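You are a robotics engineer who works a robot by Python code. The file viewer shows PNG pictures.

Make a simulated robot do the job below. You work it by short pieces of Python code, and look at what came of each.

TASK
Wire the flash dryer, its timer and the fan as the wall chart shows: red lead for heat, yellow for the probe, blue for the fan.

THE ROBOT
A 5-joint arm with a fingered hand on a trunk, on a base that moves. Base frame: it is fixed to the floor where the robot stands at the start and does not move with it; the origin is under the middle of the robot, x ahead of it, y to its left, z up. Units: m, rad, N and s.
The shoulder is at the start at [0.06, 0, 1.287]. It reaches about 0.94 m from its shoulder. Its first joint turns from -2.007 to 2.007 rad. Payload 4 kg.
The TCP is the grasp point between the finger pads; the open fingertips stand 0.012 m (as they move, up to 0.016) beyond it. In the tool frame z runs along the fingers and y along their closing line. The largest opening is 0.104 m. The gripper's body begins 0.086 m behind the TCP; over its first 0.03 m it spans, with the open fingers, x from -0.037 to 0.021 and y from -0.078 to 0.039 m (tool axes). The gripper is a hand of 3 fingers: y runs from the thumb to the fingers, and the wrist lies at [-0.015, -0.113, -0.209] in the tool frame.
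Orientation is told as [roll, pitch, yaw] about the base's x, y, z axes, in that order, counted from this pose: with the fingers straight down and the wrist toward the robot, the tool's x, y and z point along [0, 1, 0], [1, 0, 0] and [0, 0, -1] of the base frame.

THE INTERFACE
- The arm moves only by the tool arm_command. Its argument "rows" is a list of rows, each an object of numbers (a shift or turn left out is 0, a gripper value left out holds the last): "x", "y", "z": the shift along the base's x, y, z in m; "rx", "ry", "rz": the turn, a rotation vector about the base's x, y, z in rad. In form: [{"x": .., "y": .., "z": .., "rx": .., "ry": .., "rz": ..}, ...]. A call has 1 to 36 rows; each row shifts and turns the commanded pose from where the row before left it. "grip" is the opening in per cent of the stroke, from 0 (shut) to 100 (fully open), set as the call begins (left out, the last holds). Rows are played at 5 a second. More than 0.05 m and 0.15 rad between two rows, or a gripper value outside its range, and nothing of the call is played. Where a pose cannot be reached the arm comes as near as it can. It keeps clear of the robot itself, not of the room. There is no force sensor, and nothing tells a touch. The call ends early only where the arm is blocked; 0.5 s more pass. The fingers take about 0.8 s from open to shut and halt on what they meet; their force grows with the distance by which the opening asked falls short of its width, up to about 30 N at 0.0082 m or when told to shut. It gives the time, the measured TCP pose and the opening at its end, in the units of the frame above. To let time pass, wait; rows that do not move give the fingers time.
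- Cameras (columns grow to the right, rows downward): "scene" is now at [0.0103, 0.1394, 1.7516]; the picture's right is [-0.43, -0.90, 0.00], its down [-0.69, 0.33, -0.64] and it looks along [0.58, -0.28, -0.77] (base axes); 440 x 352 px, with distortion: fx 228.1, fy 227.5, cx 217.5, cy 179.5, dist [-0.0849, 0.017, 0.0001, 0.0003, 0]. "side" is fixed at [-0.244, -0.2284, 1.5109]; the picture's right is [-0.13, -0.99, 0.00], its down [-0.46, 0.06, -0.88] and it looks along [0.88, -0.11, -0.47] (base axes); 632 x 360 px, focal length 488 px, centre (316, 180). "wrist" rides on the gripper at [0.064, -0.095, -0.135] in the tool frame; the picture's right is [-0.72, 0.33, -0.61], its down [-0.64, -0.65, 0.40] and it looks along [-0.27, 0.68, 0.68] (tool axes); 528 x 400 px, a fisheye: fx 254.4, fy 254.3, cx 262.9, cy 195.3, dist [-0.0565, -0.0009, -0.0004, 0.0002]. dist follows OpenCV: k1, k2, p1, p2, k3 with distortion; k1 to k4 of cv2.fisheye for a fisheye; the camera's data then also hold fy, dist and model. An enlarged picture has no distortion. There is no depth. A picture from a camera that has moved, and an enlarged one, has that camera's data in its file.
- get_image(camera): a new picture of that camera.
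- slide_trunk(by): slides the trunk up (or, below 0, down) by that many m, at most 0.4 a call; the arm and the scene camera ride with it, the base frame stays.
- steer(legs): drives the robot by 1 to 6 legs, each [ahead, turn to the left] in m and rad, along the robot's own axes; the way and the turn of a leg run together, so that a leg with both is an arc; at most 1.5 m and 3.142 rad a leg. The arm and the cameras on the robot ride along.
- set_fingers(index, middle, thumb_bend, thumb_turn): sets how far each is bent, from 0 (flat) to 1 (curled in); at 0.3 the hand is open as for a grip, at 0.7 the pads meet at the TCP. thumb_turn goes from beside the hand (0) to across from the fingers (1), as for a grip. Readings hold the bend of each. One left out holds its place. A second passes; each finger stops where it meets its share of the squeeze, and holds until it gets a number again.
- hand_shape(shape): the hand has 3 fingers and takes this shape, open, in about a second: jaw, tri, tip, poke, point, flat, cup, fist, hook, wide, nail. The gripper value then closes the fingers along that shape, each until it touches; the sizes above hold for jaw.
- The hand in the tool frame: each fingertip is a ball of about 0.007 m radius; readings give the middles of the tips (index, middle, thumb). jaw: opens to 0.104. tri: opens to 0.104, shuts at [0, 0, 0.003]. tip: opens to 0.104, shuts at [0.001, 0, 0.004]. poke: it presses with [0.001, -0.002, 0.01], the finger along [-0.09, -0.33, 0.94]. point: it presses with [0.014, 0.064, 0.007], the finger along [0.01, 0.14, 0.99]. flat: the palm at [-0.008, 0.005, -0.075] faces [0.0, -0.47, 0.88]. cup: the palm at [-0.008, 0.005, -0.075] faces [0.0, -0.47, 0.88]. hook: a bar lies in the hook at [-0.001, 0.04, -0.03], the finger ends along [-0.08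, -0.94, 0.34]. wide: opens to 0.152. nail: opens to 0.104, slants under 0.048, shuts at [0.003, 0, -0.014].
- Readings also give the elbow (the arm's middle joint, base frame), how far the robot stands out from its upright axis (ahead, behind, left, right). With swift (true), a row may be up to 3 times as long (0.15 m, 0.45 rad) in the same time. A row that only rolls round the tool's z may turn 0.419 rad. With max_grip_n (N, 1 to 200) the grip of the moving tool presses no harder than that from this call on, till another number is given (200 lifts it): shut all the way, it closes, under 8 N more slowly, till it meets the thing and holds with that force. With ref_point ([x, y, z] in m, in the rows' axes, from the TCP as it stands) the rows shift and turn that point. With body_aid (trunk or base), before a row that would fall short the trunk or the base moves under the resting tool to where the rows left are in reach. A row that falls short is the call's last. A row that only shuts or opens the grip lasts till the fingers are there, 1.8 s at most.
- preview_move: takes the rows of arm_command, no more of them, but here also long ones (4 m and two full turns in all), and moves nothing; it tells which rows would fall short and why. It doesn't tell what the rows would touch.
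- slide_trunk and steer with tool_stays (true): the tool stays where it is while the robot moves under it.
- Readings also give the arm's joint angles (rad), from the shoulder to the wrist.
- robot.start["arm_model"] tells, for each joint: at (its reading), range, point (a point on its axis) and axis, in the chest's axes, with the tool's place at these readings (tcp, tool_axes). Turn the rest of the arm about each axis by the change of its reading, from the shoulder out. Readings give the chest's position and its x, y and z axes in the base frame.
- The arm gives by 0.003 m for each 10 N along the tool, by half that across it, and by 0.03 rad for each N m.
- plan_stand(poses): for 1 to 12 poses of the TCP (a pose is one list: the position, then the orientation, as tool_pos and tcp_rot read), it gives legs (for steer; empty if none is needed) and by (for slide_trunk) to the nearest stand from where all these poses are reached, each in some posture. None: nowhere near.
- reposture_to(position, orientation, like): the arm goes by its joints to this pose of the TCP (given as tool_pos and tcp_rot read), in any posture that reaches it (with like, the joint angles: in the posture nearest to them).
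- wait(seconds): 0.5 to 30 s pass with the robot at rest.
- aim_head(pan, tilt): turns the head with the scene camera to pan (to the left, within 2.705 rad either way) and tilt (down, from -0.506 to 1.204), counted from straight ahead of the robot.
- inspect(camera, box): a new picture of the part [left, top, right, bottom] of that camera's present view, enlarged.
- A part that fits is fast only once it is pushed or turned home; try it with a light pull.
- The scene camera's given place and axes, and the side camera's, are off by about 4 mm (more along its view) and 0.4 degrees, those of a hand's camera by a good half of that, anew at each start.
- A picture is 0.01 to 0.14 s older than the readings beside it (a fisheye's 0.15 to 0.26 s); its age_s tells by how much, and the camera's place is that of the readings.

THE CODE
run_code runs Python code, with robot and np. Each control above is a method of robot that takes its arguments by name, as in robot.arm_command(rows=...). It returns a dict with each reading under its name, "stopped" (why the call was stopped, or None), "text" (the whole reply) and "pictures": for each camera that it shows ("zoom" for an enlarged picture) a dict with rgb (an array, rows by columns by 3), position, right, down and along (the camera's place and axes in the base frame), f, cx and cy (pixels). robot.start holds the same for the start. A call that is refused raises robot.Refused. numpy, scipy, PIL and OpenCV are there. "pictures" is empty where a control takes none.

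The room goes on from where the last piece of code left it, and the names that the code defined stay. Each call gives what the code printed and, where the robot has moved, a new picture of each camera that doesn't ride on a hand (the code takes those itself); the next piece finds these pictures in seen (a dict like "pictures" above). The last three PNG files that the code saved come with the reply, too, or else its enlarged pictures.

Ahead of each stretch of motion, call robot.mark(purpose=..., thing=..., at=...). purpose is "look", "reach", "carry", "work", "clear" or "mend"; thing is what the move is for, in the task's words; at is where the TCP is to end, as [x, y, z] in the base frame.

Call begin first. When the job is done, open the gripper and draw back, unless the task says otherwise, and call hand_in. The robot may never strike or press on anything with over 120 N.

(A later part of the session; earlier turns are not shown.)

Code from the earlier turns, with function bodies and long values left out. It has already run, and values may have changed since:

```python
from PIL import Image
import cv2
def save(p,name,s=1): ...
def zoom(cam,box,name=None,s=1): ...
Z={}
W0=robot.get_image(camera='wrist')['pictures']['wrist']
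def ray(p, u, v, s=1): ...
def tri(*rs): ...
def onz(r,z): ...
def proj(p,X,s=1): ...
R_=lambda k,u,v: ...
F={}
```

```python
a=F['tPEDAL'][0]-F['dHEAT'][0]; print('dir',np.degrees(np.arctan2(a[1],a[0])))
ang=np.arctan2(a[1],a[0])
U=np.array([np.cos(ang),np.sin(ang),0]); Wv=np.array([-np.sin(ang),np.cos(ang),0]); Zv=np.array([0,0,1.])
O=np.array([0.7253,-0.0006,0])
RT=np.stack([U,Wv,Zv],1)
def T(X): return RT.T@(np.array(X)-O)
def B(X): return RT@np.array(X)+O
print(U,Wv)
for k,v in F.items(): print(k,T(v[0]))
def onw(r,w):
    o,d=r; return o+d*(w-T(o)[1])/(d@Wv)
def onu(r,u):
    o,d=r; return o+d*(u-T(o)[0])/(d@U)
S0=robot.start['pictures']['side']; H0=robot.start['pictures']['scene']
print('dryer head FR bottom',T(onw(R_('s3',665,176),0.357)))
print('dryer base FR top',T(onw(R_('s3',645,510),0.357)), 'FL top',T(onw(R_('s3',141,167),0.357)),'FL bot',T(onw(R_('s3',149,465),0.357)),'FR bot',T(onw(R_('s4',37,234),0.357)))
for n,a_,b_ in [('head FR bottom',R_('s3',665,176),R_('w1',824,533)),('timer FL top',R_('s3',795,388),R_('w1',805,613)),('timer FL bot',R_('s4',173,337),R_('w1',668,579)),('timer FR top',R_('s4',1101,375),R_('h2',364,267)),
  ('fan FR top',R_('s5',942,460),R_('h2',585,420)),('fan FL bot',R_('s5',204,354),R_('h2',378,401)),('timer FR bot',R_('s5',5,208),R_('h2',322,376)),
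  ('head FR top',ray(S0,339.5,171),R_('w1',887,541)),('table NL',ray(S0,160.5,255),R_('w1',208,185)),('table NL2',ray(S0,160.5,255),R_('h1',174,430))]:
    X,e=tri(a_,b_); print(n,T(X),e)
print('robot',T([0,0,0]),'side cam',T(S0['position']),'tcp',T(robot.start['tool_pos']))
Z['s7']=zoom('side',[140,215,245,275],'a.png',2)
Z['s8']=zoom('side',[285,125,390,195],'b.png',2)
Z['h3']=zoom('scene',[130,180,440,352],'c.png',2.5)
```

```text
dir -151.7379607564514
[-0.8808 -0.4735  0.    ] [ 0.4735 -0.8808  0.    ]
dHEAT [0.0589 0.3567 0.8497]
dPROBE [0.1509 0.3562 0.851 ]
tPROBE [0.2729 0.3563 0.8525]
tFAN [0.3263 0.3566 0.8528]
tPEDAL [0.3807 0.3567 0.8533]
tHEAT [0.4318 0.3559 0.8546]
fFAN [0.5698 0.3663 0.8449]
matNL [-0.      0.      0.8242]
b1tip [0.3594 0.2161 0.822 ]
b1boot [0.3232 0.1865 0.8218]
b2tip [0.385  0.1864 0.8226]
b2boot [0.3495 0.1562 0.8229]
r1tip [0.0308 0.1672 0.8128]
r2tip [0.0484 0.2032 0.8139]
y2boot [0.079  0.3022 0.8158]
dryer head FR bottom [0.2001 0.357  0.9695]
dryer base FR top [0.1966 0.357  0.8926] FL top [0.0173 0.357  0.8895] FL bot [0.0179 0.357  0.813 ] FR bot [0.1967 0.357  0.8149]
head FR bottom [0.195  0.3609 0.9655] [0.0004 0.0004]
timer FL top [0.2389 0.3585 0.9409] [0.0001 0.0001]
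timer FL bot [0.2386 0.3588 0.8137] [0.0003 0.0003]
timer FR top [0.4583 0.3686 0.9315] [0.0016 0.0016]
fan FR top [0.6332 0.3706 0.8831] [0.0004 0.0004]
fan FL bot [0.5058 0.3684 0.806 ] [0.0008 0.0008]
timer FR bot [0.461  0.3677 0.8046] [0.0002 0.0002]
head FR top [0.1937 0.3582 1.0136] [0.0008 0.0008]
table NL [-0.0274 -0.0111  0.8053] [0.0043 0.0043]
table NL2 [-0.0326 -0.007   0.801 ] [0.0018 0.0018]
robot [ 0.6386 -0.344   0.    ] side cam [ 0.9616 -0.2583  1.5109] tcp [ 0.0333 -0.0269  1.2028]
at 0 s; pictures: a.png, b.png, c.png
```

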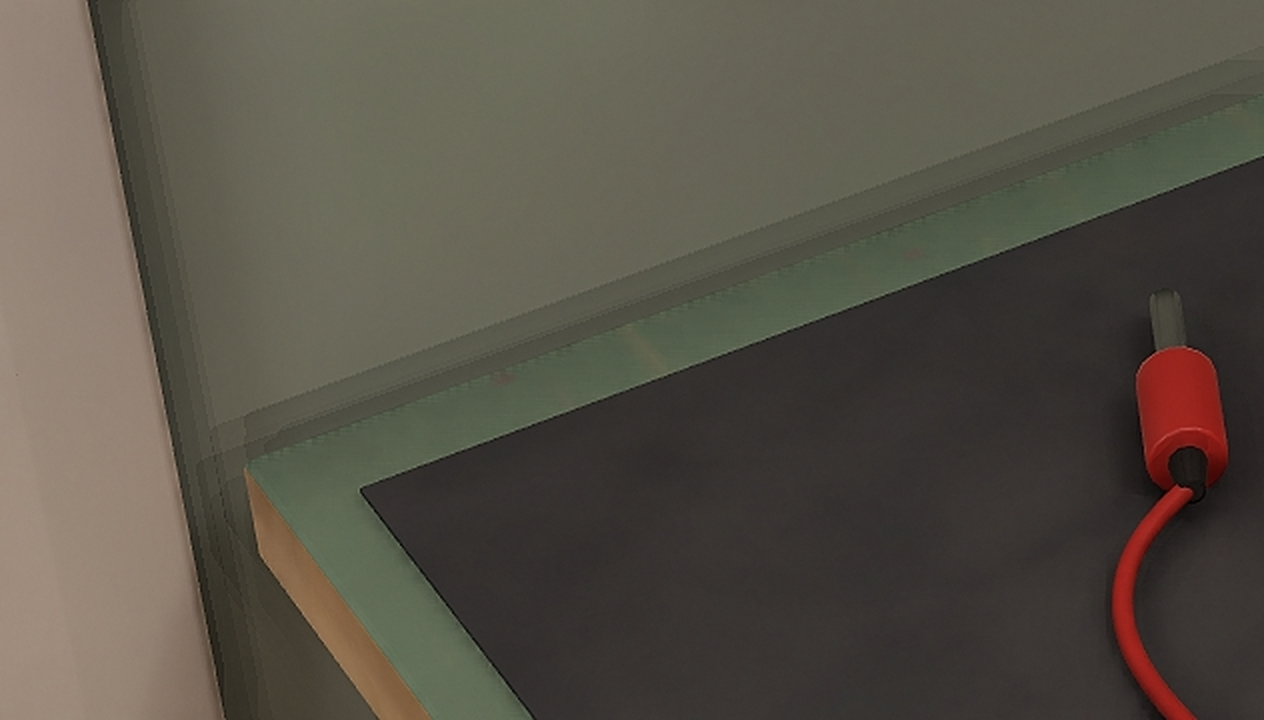

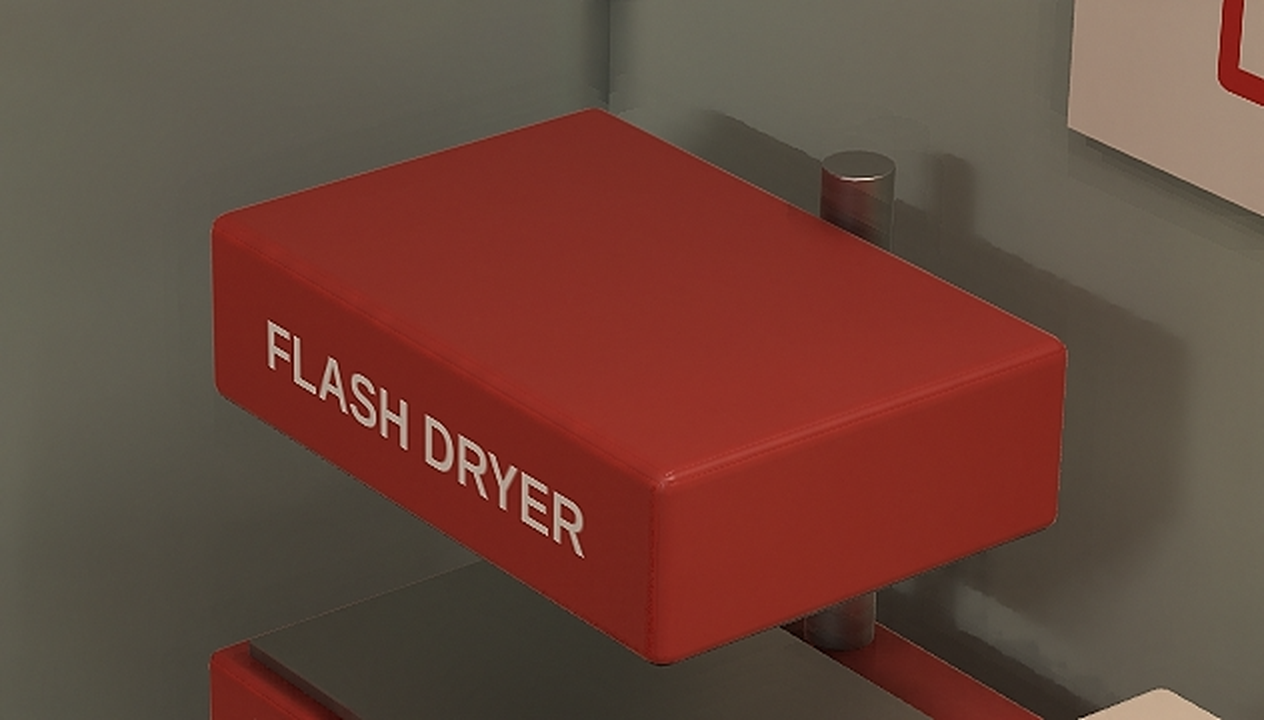

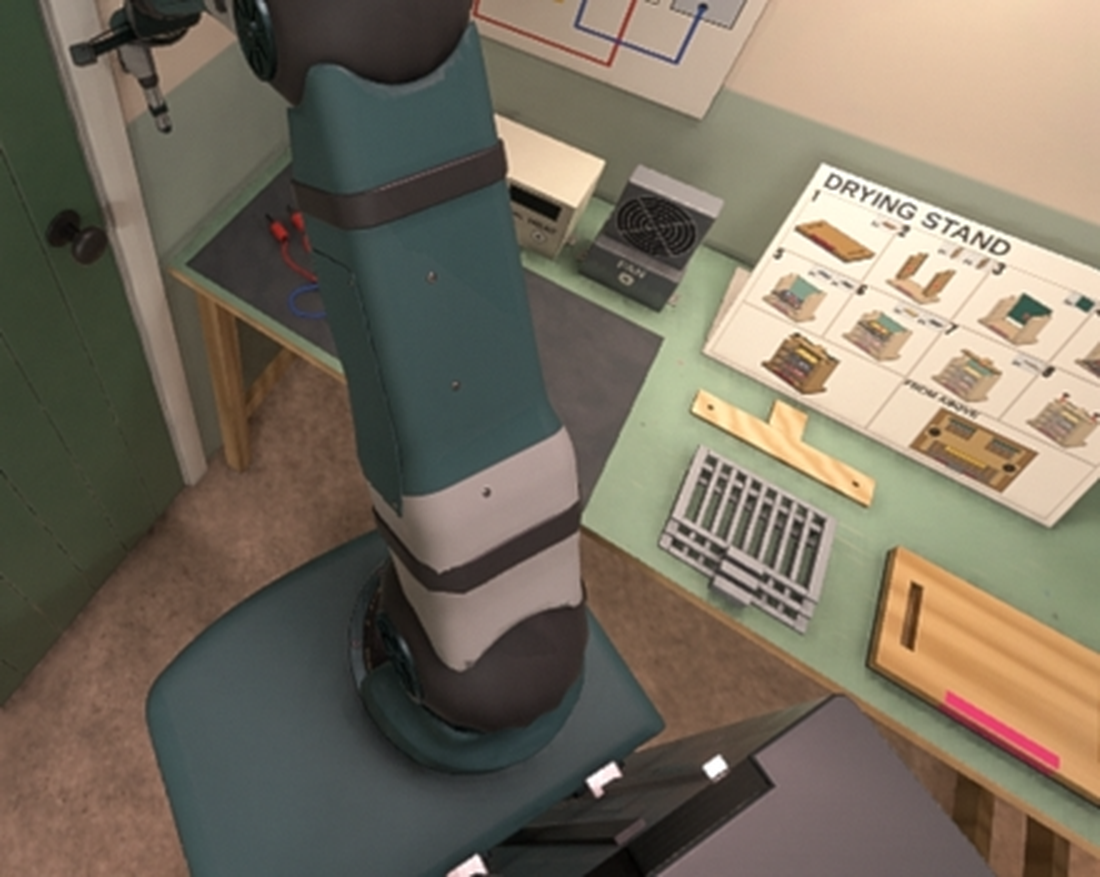

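```python
import time
from scipy.spatial.transform import Rotation as Rot
from scipy.optimize import least_squares
AM=robot.start['arm_model']; print(AM['tool_axes'])
JI=[0,1,3,5,6]
R0=np.array([[0,1,0],[1,0,0],[0,0,-1.]]).T
def R_of(rpy): return Rot.from_euler('xyz',rpy).as_matrix()@R0
def rpy_of(R): return Rot.from_matrix(R@R0.T).as_euler('xyz')
def orth(M):
    u,s,v=np.linalg.svd(M); return u@v
AX=[np.array(AM['axis'][j])/np.linalg.norm(AM['axis'][j]) for j in JI]; PT=[np.array(AM['point'][j]) for j in JI]; Q0=np.array([AM['at'][j] for j in JI])
LIM=np.array([AM['range'][j] for j in JI])
TA=orth(np.array(AM['tool_axes']).T); TP=np.array(AM['tcp'])
def fk(q,ch,full=False):
    R=np.eye(3);t=np.zeros(3);pts=[]
    for a,p,dq in zip(AX,PT,np.array(q)-Q0):
        pts.append(ch[0]+ch[1]@(R@p+t))
        Ri=Rot.from_rotvec(a*dq).as_matrix(); t=t+R@(p-Ri@p); R=R@Ri
    out=(ch[0]+ch[1]@(R@TP+t),ch[1]@R@TA)
    return out+(pts,) if full else out
def chest(r): return (np.array(r['chest position']),orth(np.array(r['chest axes']).T))
def qof(r): return np.array([r['joint angles'][j] for j in JI])
st=robot.start
p,R=fk(qof(st),chest(st)); print(p,st['tool_pos'],rpy_of(R),st['tcp_rot'])
# plug outline fit
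def cyl_pts(c,e,r,L,n=24):
    e=e/np.linalg.norm(e); a=np.cross(e,[0.01,0.02,1]);a/=np.linalg.norm(a);b=np.cross(e,a)
    t=np.linspace(0,2*np.pi,n,endpoint=False)
    ring=r*(np.outer(np.cos(t),a)+np.outer(np.sin(t),b))
    return np.vstack([c+e*L/2+ring,c-e*L/2+ring])
def projN(p,X):
    d=np.array(X)-np.array(p['position']); c=d@np.stack([p['right'],p['down'],p['along']],1)
    x,y=c[:,0]/c[:,2],c[:,1]/c[:,2]; m=p.get('model')
    if m=='fisheye':
        r=np.hypot(c[:,0],c[:,1]); th=np.arctan2(r,c[:,2]); k=p['dist']; td=th*(1+k[0]*th**2+k[1]*th**4+k[2]*th**6+k[3]*th**8); x,y=td*c[:,0]/r,td*c[:,1]/r
    elif m=='radial':
        k=p['dist']; r2=x*x+y*y; g=1+k[0]*r2+k[1]*r2*r2
        x,y=x*g+2*k[2]*x*y+k[3]*(r2+2*x*x), y*g+k[2]*(r2+2*y*y)+2*k[3]*x*y
    return np.stack([p['cx']+p['f']*x,p['cy']+p.get('fy',p['f'])*y],1)
def cmask(rgb,col):
    h=cv2.cvtColor(rgb,cv2.COLOR_RGB2HSV).astype(int);H,S,V=h[...,0],h[...,1],h[...,2]
    if col=='y': return (H>14)&(H<35)&(S>140)&(V>75)
    if col=='r': return ((H<8)|(H>172))&(S>140)&(V>65)
    if col=='b': return (H>100)&(H<125)&(S>90)&(V>50)
def blob(p,col,uv,op=9):
    m=cmask(p['rgb'],col).astype(np.uint8)
    n,l=cv2.connectedComponents(m); 
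    m=cv2.morphologyEx(m,cv2.MORPH_OPEN,cv2.getStructuringElement(cv2.MORPH_ELLIPSE,(op,op)))
    n,l=cv2.connectedComponents(m); ys,xs=np.nonzero(m); i=np.argmin((xs-uv[0])**2+(ys-uv[1])**2)
    ys,xs=np.nonzero(l==l[ys[i],xs[i]]); return np.stack([xs+.5,ys+.5],1)
DIRS=np.stack([np.cos(np.linspace(0,2*np.pi,48,endpoint=False)),np.sin(np.linspace(0,2*np.pi,48,endpoint=False))],1)
def supp(P): return (P@DIRS.T).max(0)
def fit_lying(p,col,uv,hd,zt=0.812,r=None,L=None,op=3):
    P=blob(p,col,uv,op); s=supp(P)+0.4
    c0=onz(ray(p,*P.mean(0)),zt+0.007)
    def un(x): 
        rr=r or x[3]; return np.array([x[0],x[1],zt+rr]),np.array([np.cos(x[2]),np.sin(x[2]),0]),rr,L or x[4]
    f=lambda x: np.r_[supp(projN(p,cyl_pts(*un(x))))-s,1e-3*(x[3]-.007),1e-3*(x[4]-.03)]
    o=least_squares(f,[c0[0],c0[1],hd,.007,.03],loss='soft_l1',x_scale=[1e-3,1e-3,.03,1e-3,1e-3]); return un(o.x)+(np.abs(o.fun).mean(),)
PL={}
for n,k,col,uv,hd in [('y1','s1','y',(358,142),.4),('y2','s1','y',(443,118),.4),('r1','s1','r',(140,262),0),('r2','s1','r',(240,250),0),('b1','s2','b',(312,153),-2),('b2','s2','b',(285,232),-2)]:
    c,e,r,L,res=fit_lying(Z[k],col,uv,hd); PL[n]=(c,e,r,L); et=RT.T@e
    print(n,T(c),'deg left of w',np.degrees(np.arctan2(-et[0],et[1])).round(1),round(r,4),round(L,4),res)
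```

```text
[[0.0033, 1.0, -0.0046], [1.0, -0.0033, 0.0], [0.0, -0.0046, -1.0]]
[0.6846 0.0087 1.2018] [0.6832, 0.0073, 1.2028] [-0.0042 -0.0008 -0.0034] [-0.004, 0.003, -0.003]
y1 [0.0525 0.2653 0.8183] deg left of w 81.4 0.0063 0.0257 0.31637285902210693
y2 [0.0586 0.304  0.8183] deg left of w 81.5 0.0063 0.0263 0.36998682460081833
r1 [0.0931 0.1344 0.8196] deg left of w 54.1 0.0076 0.0619 2.4015606273294843
r2 [0.112  0.1686 0.8195] deg left of w 53.5 0.0075 0.0707 2.4849247886651344
b1 [0.3377 0.2052 0.8184] deg left of w -50.7 0.0064 0.0283 0.4198398114143055
b2 [0.3634 0.175  0.8185] deg left of w -50.1 0.0065 0.0283 0.34214434798996207
at 0 s; pictures: none, as the robot has not moved
```

```python
def cmask(rgb,col):
    h=cv2.cvtColor(rgb,cv2.COLOR_RGB2HSV).astype(int);H,S,V=h[...,0],h[...,1],h[...,2]
    if col=='y': return (H>14)&(H<35)&(S>130)&(V>65)
    if col=='r': return ((H<8)|(H>172))&(S>130)&(V>55)
    if col=='b': return (H>98)&(H<128)&(S>60)&(V>40)
def overlay(p,items,name,s=2,crop=None):
    im=np.array(Image.fromarray(p['rgb']).resize((p['rgb'].shape[1]*s,p['rgb'].shape[0]*s),Image.LANCZOS))
    for it in items:
        it=np.atleast_2d(it); uv=projN(p,it)*s-.5
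        if len(it)==1: cv2.circle(im,tuple(np.round(uv[0]*16).astype(int).tolist()),3*16,(0,255,0),1,cv2.LINE_AA,4)
        else: cv2.polylines(im,[cv2.convexHull(np.round(uv*16).astype(np.int32))],True,(0,255,255),1,cv2.LINE_AA,4)
    if crop: im=im[crop[1]*s:crop[3]*s,crop[0]*s:crop[2]*s]
    if name: Image.fromarray(im).save(name)
    return im
def blob(p,col,uv,op=9,rad=None):
    m=cmask(p['rgb'],col).astype(np.uint8)
    if rad:
        yy,xx=np.mgrid[:m.shape[0],:m.shape[1]]; m&=((xx-uv[0])**2+(yy-uv[1])**2<rad**2)
    m=cv2.morphologyEx(m,cv2.MORPH_OPEN,cv2.getStructuringElement(cv2.MORPH_ELLIPSE,(op,op)))
    n,l=cv2.connectedComponents(m); ys,xs=np.nonzero(m); i=np.argmin((xs-uv[0])**2+(ys-uv[1])**2)
    ys,xs=np.nonzero(l==l[ys[i],xs[i]]); return np.stack([xs+.5,ys+.5],1)
def fit_lying(p,col,uv,hd,zt=0.812,r=None,L=None,op=3,rad=None):
    P=blob(p,col,uv,op,rad); s=supp(P)+0.4
    c0=onz(ray(p,*P.mean(0)),zt+0.007)
    def un(x): 
        rr=r or x[3]; return np.array([x[0],x[1],zt+rr]),np.array([np.cos(x[2]),np.sin(x[2]),0]),rr,L or x[4]
    f=lambda x: np.r_[supp(projN(p,cyl_pts(*un(x))))-s,1e-3*(x[3]-.007),1e-3*(x[4]-.03)]
    o=least_squares(f,[c0[0],c0[1],hd,.007,.03],loss='soft_l1',x_scale=[1e-3,1e-3,.03,1e-3,1e-3]); return un(o.x)+(np.abs(o.fun).mean(),)
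for n,k,col,uv,hd,rad in [('y1','s1','y',(358,142),.4,None),('y2','s1','y',(443,118),.4,None),('r1','s1','r',(140,266),0,40),('r2','s1','r',(240,254),0,39),('b1','s2','b',(312,153),-2,None),('b2','s2','b',(285,232),-2,None)]:
    c,e,r,L,res=fit_lying(Z[k],col,uv,hd,rad=rad); PL[n]=(c,e,r,L); et=RT.T@e
    print(n,T(c),'deg left of w',np.degrees(np.arctan2(-et[0],et[1])).round(1),round(r,4),round(L,4),res)
overlay(Z['s1'],[cyl_pts(*PL[n]) for n in PL],'a.png');overlay(Z['s2'],[cyl_pts(*PL[n]) for n in PL],'b.png');_=overlay(Z['w1'],[cyl_pts(*PL[n]) for n in PL],'c.png')
```

```text
y1 [0.0527 0.2652 0.8183] deg left of w 81.4 0.0063 0.0266 0.4101921635112518
y2 [0.0587 0.3039 0.8183] deg left of w 81.5 0.0063 0.0262 0.372034887617307
r1 [0.0818 0.1459 0.8203] deg left of w 66.6 0.0083 0.0261 0.25535791269410785
r2 [0.0974 0.1825 0.8204] deg left of w 66.7 0.0084 0.0265 0.2792176323113777
b1 [0.3381 0.2049 0.8188] deg left of w -50.4 0.0068 0.0283 0.3986781998339724
b2 [0.3637 0.1747 0.8188] deg left of w -49.7 0.0068 0.0283 0.35878911140464687
at 0 s; pictures: a.png, b.png, c.png
```

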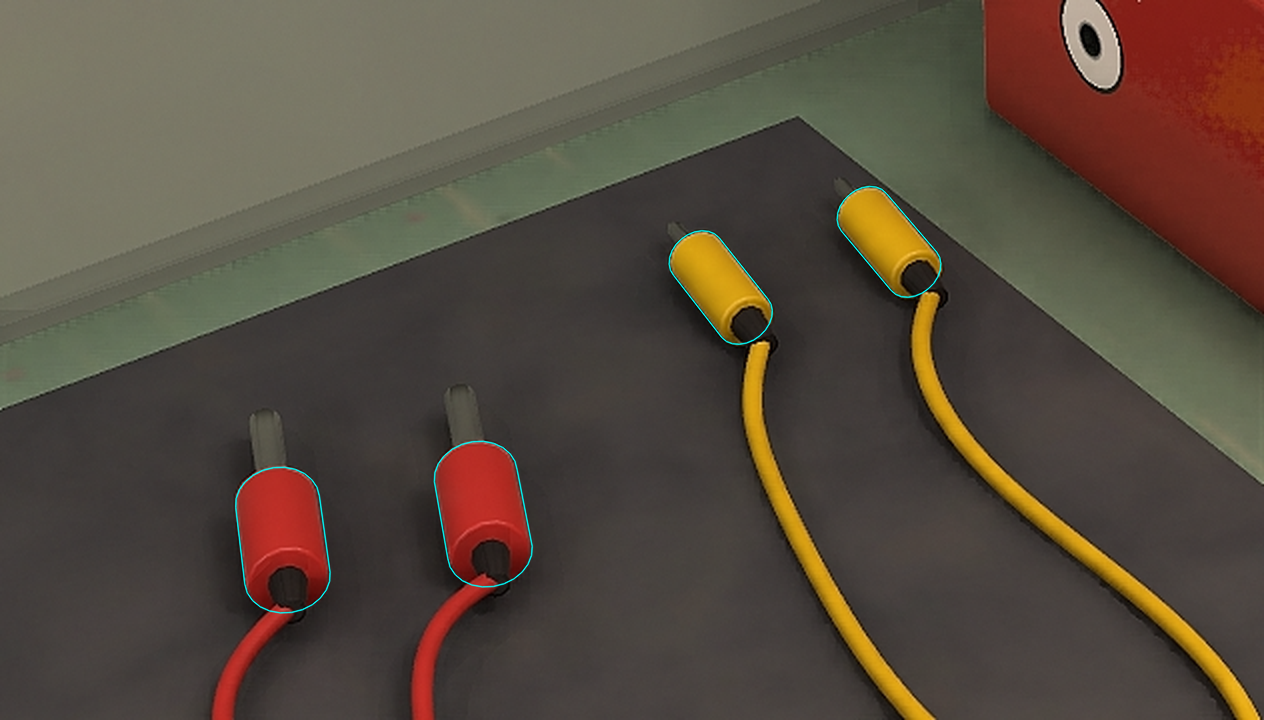

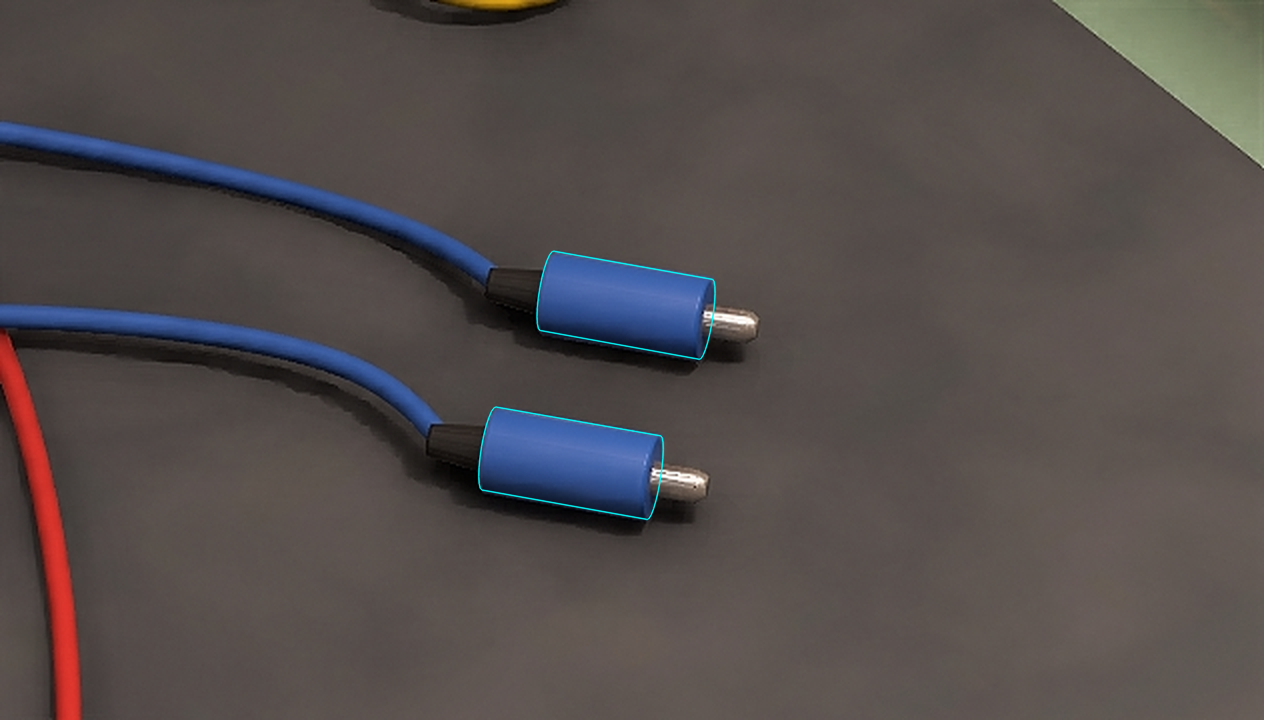

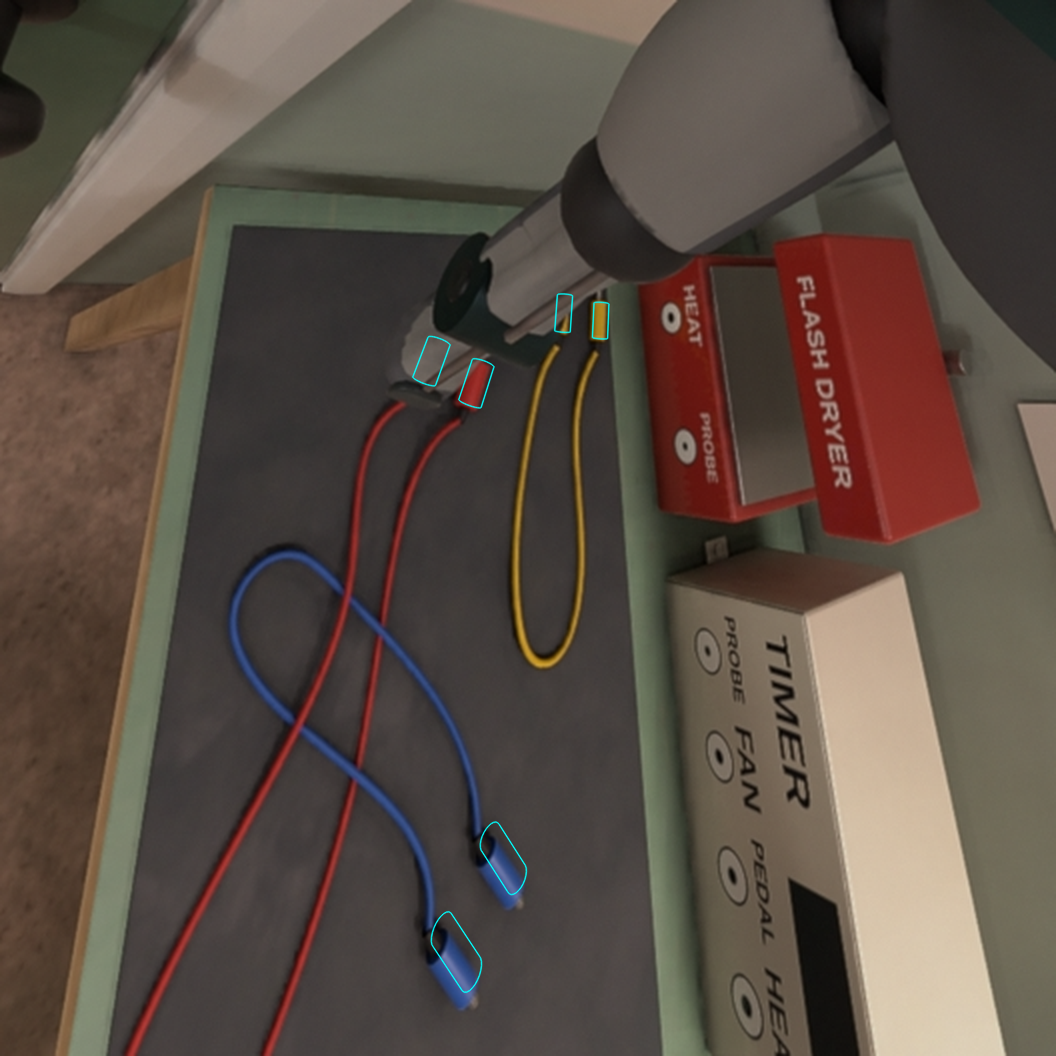

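```python
Z['w2']=zoom('wrist',[0,240,180,400],'a.png',2)
Z['h4']=zoom('scene',[0,120,290,352],'b.png',2.5)
print(robot.plan_stand.__doc__)
```

```text
None
at 0 s; pictures: a.png, b.png
```

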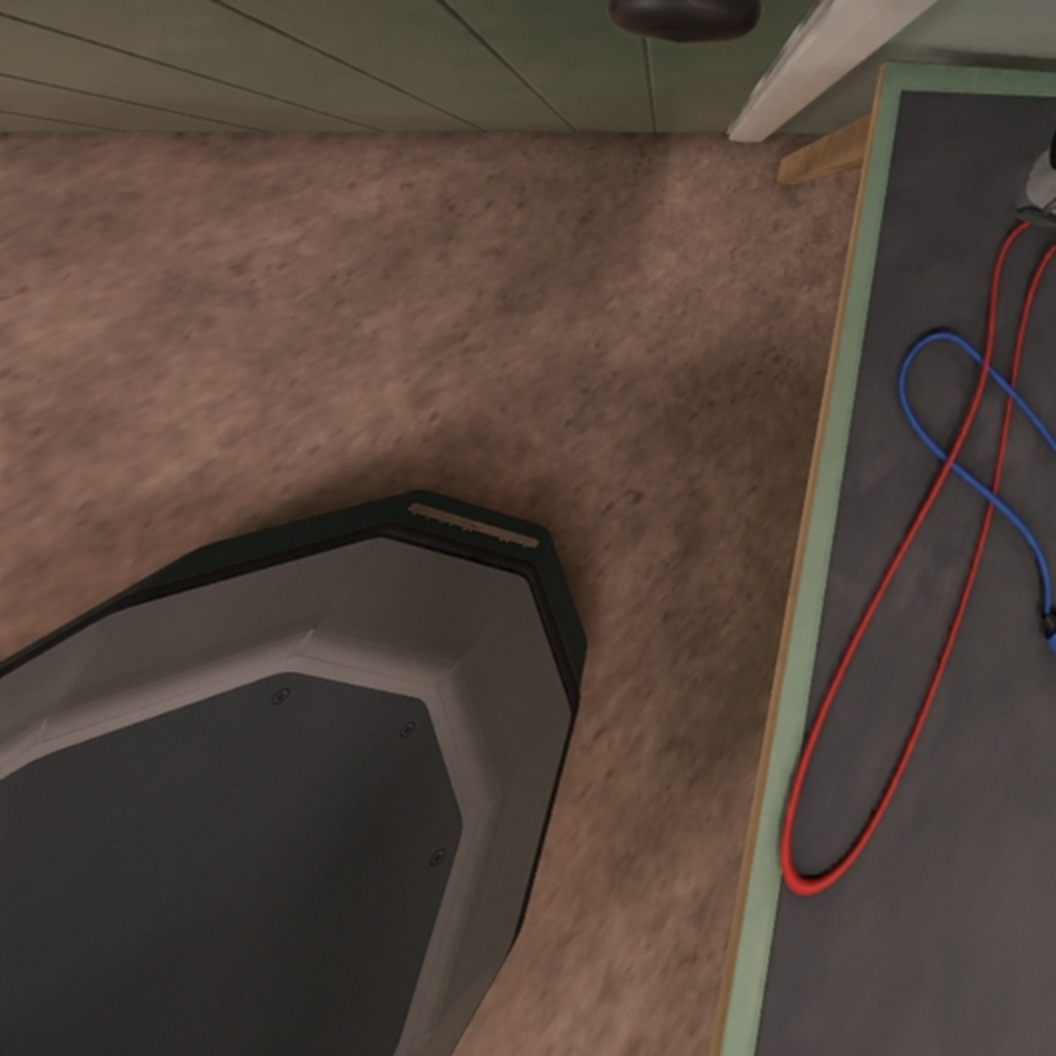

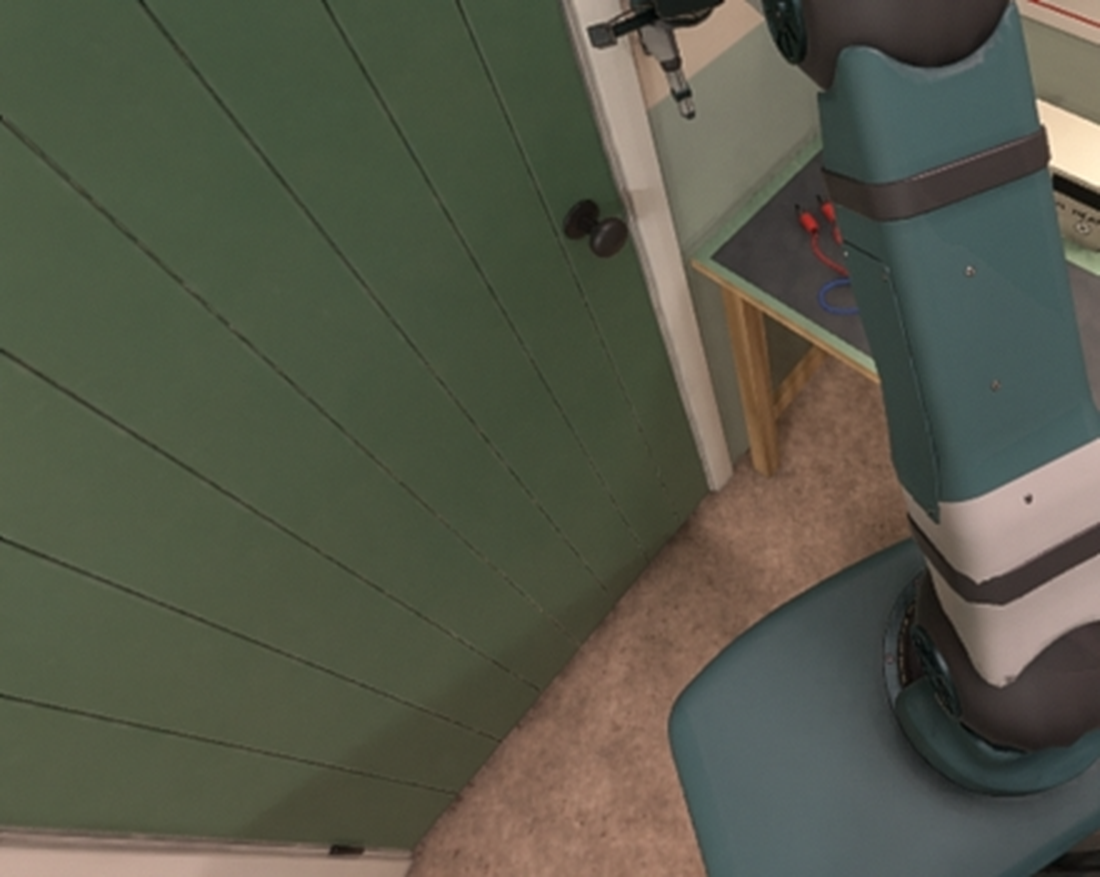

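```python
for uv in [(420,490),(547,526),(587,640),(200,548),(515,945),(0,665)]:
    print(uv,[onz(R_('w2',*uv),z)[:2] for z in (0.03,0.12,0.2)])
print('door foot',[T(onz(R_('w2',*uv),0)) for uv in [(10,131),(400,131),(730,140),(762,141),(780,182)]])
for uv in [(670,715),(905,540),(708,875)]:
    print('shelf',[onz(ray(Z['h4'],*uv,2.5),z)[:2] for z in (1.15,1.187)])
X,e=tri(ray(Z['h4'],607,237,2.5),ray(W0,178,470,2),ray(S0,82,198));print('knob',T(X),e)
print('red loop',T(onz(R_('w2',800,890),.814)),T(onz(R_('w2',783,850),.814)))
def ch_at(su,sw,hdeg,z):
    h=np.radians(hdeg); f=RT@np.array([-np.sin(h),np.cos(h),0]); c=B([su,sw,z])-0.06*f
    return (c,np.stack([f,np.cross(Zv,f),Zv],1))
def ik(fun,ch,q0):
    o=least_squares(lambda q: fun(*fk(q,ch)),np.clip(q0,LIM[:,0]+1e-3,LIM[:,1]-1e-3),bounds=(LIM[:,0],LIM[:,1]),xtol=1e-10,ftol=1e-12); return o.x,np.abs(o.fun).max()
def pick_q(P,e,sg,ch,phi,psi=0,q0=None):
    # sg=+1: plug points to +x of the tool; the yaw theta is left free
    def fun(p,R): return np.r_[p-P,.2*(R[2,1]+np.sin(psi)),.2*(sg*R[2,0]-np.sin(phi)*np.cos(psi))]
    d=ch[1].T@(P-ch[0]); 
    q,err=ik(fun,ch,q0 if q0 is not None else [-np.arctan2(d[1],d[0]-.06),1.2,1.0,.3,sg*.6])
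    p,R=fk(q,ch); return q,err,np.degrees(np.arcsin(R[:,1]@e))
def ins_q(P,n,pt,et,ch,q0):
    return ik(lambda p,R: np.r_[p+R@pt-P,.2*(R@et-n)],ch,q0)
SOCK={k:F[k][0] for k in ['dHEAT','dPROBE','tPROBE','tFAN','tHEAT','fFAN']}
JOB=[('y2','dPROBE',1,35),('y1','tPROBE',1,35),('b1','tFAN',-1,38),('b2','fFAN',-1,38),('r2','dHEAT',1,40),('r1','tHEAT',1,42)]
for su,sw,h,z in [(0.36,-0.38,50,1.12),(0.37,-0.35,50,1.12)]:
    ch=ch_at(su,sw,h,z); print(su,sw,h,z,'centre',T(ch[0]))
    for n,s,sg,ph in JOB:
        c,e,r,L=PL[n]; ph=np.radians(ph); q,err,th=pick_q(c,e,sg,ch,ph)
        et=np.array([sg*np.cos(ph),0,np.sin(ph)]); q2,err2=ins_q(SOCK[s],Wv,et*.017,et,ch,q+np.array([0,0,0,0,sg*.8])); p,R=fk(q2,ch)
        print(n,q.round(2),round(err,4),'theta',round(th,1),'|',q2.round(2),round(err2,4),'psi',np.degrees(np.arcsin(-R[2,1])).round(0),'cam',T(p+R@[.064,-.095,-.135]).round(3))
```

```text
(420, 490) [array([0.2693, 0.0759]), array([0.2912, 0.0759]), array([0.3108, 0.0758])]
(547, 526) [array([ 0.2723, -0.0744]), array([ 0.294 , -0.0641]), array([ 0.3133, -0.0549])]
(587, 640) [array([ 0.1995, -0.2027]), array([ 0.2262, -0.1836]), array([ 0.25  , -0.1666])]
(200, 548) [array([0.1931, 0.2053]), array([0.2203, 0.1963]), array([0.2445, 0.1883])]
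(515, 945) [array([ 0.0074, -0.3234]), array([ 0.0474, -0.2959]), array([ 0.0829, -0.2716])]
(0, 665) [array([0.108 , 0.2535]), array([0.141 , 0.2412]), array([0.1704, 0.2303])]
door foot [array([-0.0421, -0.7472,  0.    ]), array([-0.0457, -0.4646,  0.    ]), array([-0.0355, -0.074 ,  0.    ]), array([-0.034 , -0.0243,  0.    ]), array([0.0366, 0.0213, 0.    ])]
shelf [array([0.1291, 0.2005]), array([0.1218, 0.1967])]
shelf [array([0.1604, 0.0068]), array([0.1512, 0.015 ])]
shelf [array([0.0421, 0.2052]), array([0.0401, 0.2012])]
knob [ 0.0004 -0.1463  1.0226] [0.0016 0.0007 0.0016]
red loop [0.4038 0.0166 0.814 ] [0.3863 0.0048 0.814 ]
0.36 -0.38 50 1.12 centre [ 0.406  -0.4186  1.12  ]
y2 [ 0.51  1.13  1.33 -0.17  0.86] 0.0 theta -7.8 | [0.61 1.08 1.22 0.35 2.26] 0.0 psi 50.0 cam [0.204 0.314 1.018]
y1 [ 0.48  1.06  1.49 -0.26  0.86] 0.0 theta -6.1 | [0.78 1.02 1.32 0.32 2.07] 0.0 psi 45.0 cam [0.31  0.314 1.024]
b1 [ 0.8   0.84  1.99 -0.58 -0.91] 0.0 theta -3.7 | [ 0.77  1.04  1.24  0.35 -1.9 ] 0.0 psi 40.0 cam [0.355 0.206 0.965]
b2 [ 0.85  0.81  2.09 -0.65 -0.91] 0.0 theta -0.5 | [ 1.1   1.14  1.08  0.39 -2.28] 0.0 psi 51.0 cam [0.577 0.216 0.961]
r2 [ 0.5   0.92  1.91 -0.6   0.95] 0.0 theta 4.4 | [0.49 1.14 1.13 0.28 2.49] 0.0 psi 59.0 cam [0.133 0.302 1.006]
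r1 [ 0.45  0.9   2.01 -0.7   0.98] 0.0 theta 6.1 | [1.01 0.99 1.4  0.18 1.9 ] 0.0 psi 40.0 cam [0.452 0.296 1.025]
0.37 -0.35 50 1.12 centre [ 0.416  -0.3886  1.12  ]
y2 [ 0.48  1.08  1.45 -0.24  0.86] 0.0 theta -6.2 | [0.59 1.01 1.37 0.27 2.29] 0.0 psi 51.0 cam [0.206 0.314 1.017]
y1 [ 0.45  1.02  1.59 -0.32  0.86] 0.0 theta -4.4 | [0.77 0.95 1.47 0.24 2.09] 0.0 psi 46.0 cam [0.312 0.314 1.023]
b1 [ 0.78  0.81  2.09 -0.64 -0.91] 0.0 theta -4.9 | [ 0.75  0.96  1.4   0.27 -1.87] 0.0 psi 40.0 cam [0.356 0.206 0.965]
b2 [ 0.82  0.78  2.19 -0.72 -0.91] 0.0 theta -1.7 | [ 1.1   1.05  1.27  0.29 -2.27] 0.0 psi 51.0 cam [0.577 0.216 0.961]
r2 [ 0.46  0.89  1.99 -0.65  0.95] 0.0 theta 6.4 | [0.46 1.08 1.28 0.19 2.53] 0.0 psi 60.0 cam [0.136 0.302 1.005]
r1 [ 0.41  0.88  2.08 -0.75  0.98] 0.0 theta 8.2 | [1.   0.93 1.55 0.1  1.91] 0.0 psi 41.0 cam [0.453 0.296 1.025]
at 0 s; pictures: none, as the robot has not moved
```

```python
LOG=[]; STATE={'r':robot.start}
def pose(r): return np.array(r['tool_pos']),R_of(r['tcp_rot'])
CMD=list(pose(robot.start))
def rows_from(poses,start=None):
    p0,Ra=start or CMD; rows=[]
    for p,R in poses:
        d=p-p0; w=Rot.from_matrix(R@Ra.T).as_rotvec()
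        rows.append(dict(x=float(d[0]),y=float(d[1]),z=float(d[2]),rx=float(w[0]),ry=float(w[1]),rz=float(w[2]))); p0,Ra=p,R
    return rows
def resample(poses,vl=0.04,va=0.13,nmin=1,ease=True):
    # poses: dense list; returns rows' poses with a smooth speed profile
    s=[0]
    for (p0,Ra),(p1,Rb) in zip(poses[:-1],poses[1:]):
        s.append(s[-1]+max(np.linalg.norm(p1-p0)/vl,Rot.from_matrix(Rb@Ra.T).magnitude()/va,1e-9))
    s=np.array(s); S=s[-1]; n=max(nmin,int(np.ceil(S+(1.5 if ease and S>1.5 else 0))))
    w=np.ones(n)
    if ease and n>=4: w[0]=.55; w[-1]=.3; w[-2]=.7
    t=np.cumsum(w)/w.sum()*S; out=[]
    for x in t:
        i=min(np.searchsorted(s,x-1e-12),len(s)-1); i=max(i,1); a=(x-s[i-1])/(s[i]-s[i-1])
        (p0,Ra),(p1,Rb)=poses[i-1],poses[i]
        out.append((p0+a*(p1-p0),Rot.from_rotvec(a*Rot.from_matrix(Rb@Ra.T).as_rotvec()).as_matrix()@Ra))
    return out
def show(r):
    print({k:r[k] for k in ('stopped','time_s','gripper_width','bend','joint angles') if k in r}); print('tips',r['fingertips'])
    p,R=pose(r); print('tcp(u,w,z)',T(p),'off cmd mm',RT.T@(p-CMD[0])*1e3,'mrad',RT.T@Rot.from_matrix(R@CMD[1].T).as_rotvec()*1e3)
def note(r): STATE['r']=r; LOG.append({k:v for k,v in r.items() if k!='pictures'}); return r
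def go(poses,**kw):
    rows=rows_from(poses); r=note(robot.arm_command(rows=rows,**kw)); CMD[:]=poses[-1]; show(r)
    if r['stopped']: print(r['text'])
    return r
ch=chest(robot.start); qa=qof(robot.start)
# travel pose: turned right, drawn in, hand already rolled as for the yellow plug
def fun(q):
    p,R=fk(q,ch); d=p-(ch[0]+[.06,0,0]); return [q[0]-1.22,np.hypot(d[0],d[1])-.52,p[2]-1.16,q[1]+q[2]+q[3]-2.32,q[4]-.86]
qb=least_squares(fun,[1.2,.4,2,0,.8]).x; print(qb)
dense=[fk(qa+(qb-qa)*t,ch) for t in np.linspace(0,1,80)]
P1=resample(dense,.045,.135); print(len(P1)); 
for p,R in P1[::3]: print(T(p),T(p+R@[0,.07,0]),T(p+R@[.064,-.095,-.135]))
print(robot.preview_move(rows=rows_from(P1))['text'])
```

```text
[ 1.22    0.2687  2.2843 -0.233   0.86  ]
17
[ 0.0452 -0.0078  1.1997] [-0.0141  0.0294  1.2001] [ 0.0934 -0.1114  1.3349]
[0.1334 0.0887 1.1887] [0.0904 0.1438 1.1908] [ 0.1565 -0.0193  1.3271]
[0.2415 0.1624 1.179 ] [0.2203 0.2291 1.1819] [0.241  0.0564 1.3208]
[0.364  0.2086 1.1709] [0.3678 0.2784 1.1734] [0.3432 0.1093 1.316 ]
[0.4941 0.2231 1.1644] [0.5228 0.2869 1.1653] [0.4571 0.1335 1.3126]
[0.6102 0.2074 1.1603] [0.6582 0.2583 1.1587] [0.5619 0.1272 1.3106]
every row is in reach
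fingertips at the last pose, as now bent (base frame): [[0.263, -0.531, 1.16], [0.25, -0.528, 1.149], [0.292, -0.418, 1.16]]
at 0 s; pictures: scene, side
```

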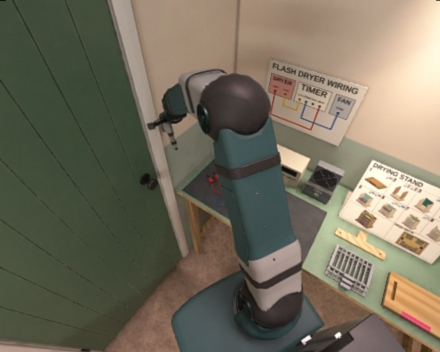

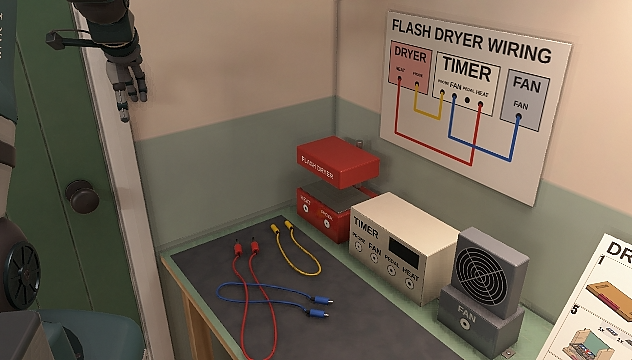

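```python
Z['s9']=zoom('side',[360,245,465,305])
robot.mark(purpose='reach',thing='yellow lead',at=[float(x) for x in PL['y2'][0]])
r=note(robot.hand_shape(shape='tip')); show(r)
r=go(P1,grip=24); print(r['text'])
V=[]  # views: (picture, readings)
def wz(box=None,name=None,s=2):
    r=robot.inspect(camera='wrist',box=box) if box is not None else robot.get_image(camera='wrist')
    p=r['pictures']['zoom' if box is not None else 'wrist']; p['rd']={k:v for k,v in STATE['r'].items() if k not in('pictures','text')}
    if name: save(p,name,s)
    return p
def zat(cam,X,half,name=None,s=2):
    full=robot.get_image(camera=cam)['pictures'][cam]; u,v=proj(full,X); H,W_=full['rgb'].shape[:2]
    hv=half*(1 if cam=='wrist' else H/W_)
    u=np.clip(u,half,W_-half); v=np.clip(v,hv,H-hv)
    box=[int(round(u-half)),int(round(v-hv)),int(round(u+half)),int(round(v+hv))]
    p=zoom(cam,box,name,s); p['rd']={k:v for k,v in STATE['r'].items() if k not in('pictures','text')}; p['cam']=cam; return p
Z['wA']=wz(None,'a.png')
p,R=pose(r)
Z['sA']=zat('side',p+R@[0,0,-.06],110,'b.png')
Z['hA']=zat('scene',p+R@[0,0,-.06],60,'c.png')
```

```text
{'stopped': None, 'time_s': 0.9, 'gripper_width': 0.0986, 'bend': [0.31, 0.9, 0.3, 0.97], 'joint angles': [0.01, 0.482, 0.0, 1.653, 0.0, 0.36, -0.007]}
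tips [[0.0012, 0.0581, 0.003], [-0.009, -0.0028, -0.0423], [-0.0005, -0.0589, 0.0023]]
tcp(u,w,z) [ 0.0334 -0.0269  1.2029] off cmd mm [ 0.0881 -0.0474  0.1   ] mrad [0. 0. 0.]
{'stopped': None, 'time_s': 4.8, 'gripper_width': 0.0238, 'bend': [0.6, 0.93, 0.61, 1.0], 'joint angles': [1.216, 0.276, 0.0, 2.286, 0.0, -0.243, 0.866]}
tips [[0.0001, 0.0188, 0.0037], [-0.0095, -0.0037, -0.0469], [-0.0005, -0.0202, 0.0033]]
tcp(u,w,z) [0.6211 0.2028 1.1582] off cmd mm [-1.5316 -1.1661 -1.8   ] mrad [-0.1533  5.0378 -1.7611]
time_s: 4.8
tool_pos: [0.2743, -0.4733, 1.1582]
tcp_rot: [0.592, 0.032, -1.872]
gripper_width: 0.0238
shape: tip
bend: [0.6, 0.93, 0.61, 1.0]
fingertips: [[0.0001, 0.0188, 0.0037], [-0.0095, -0.0037, -0.0469], [-0.0005, -0.0202, 0.0033]]
joint angles: [1.216, 0.276, 0.0, 2.286, 0.0, -0.243, 0.866]
elbow: [0.1078, -0.121, 1.6053]
joints allow a turn about the tool's z of: [0.0, 0.0]
trunk travel left (down, up): [-0.8, 0.19]
robot x, y, heading: [-0.0001, 0.0022, -0.0]
stands out: [0.295, 0.286, 0.326, 0.516]
chest position: [0.0009, -0.0008, 1.2856]
chest axes: [[1.0, 0.0, -0.0001], [0.0, 1.0, 0.0002], [0.0001, -0.0002, 1.0]]
head pan, tilt: [-0.445, 0.873]
at 5 s; pictures: scene, side, a.png, b.png, c.png
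```

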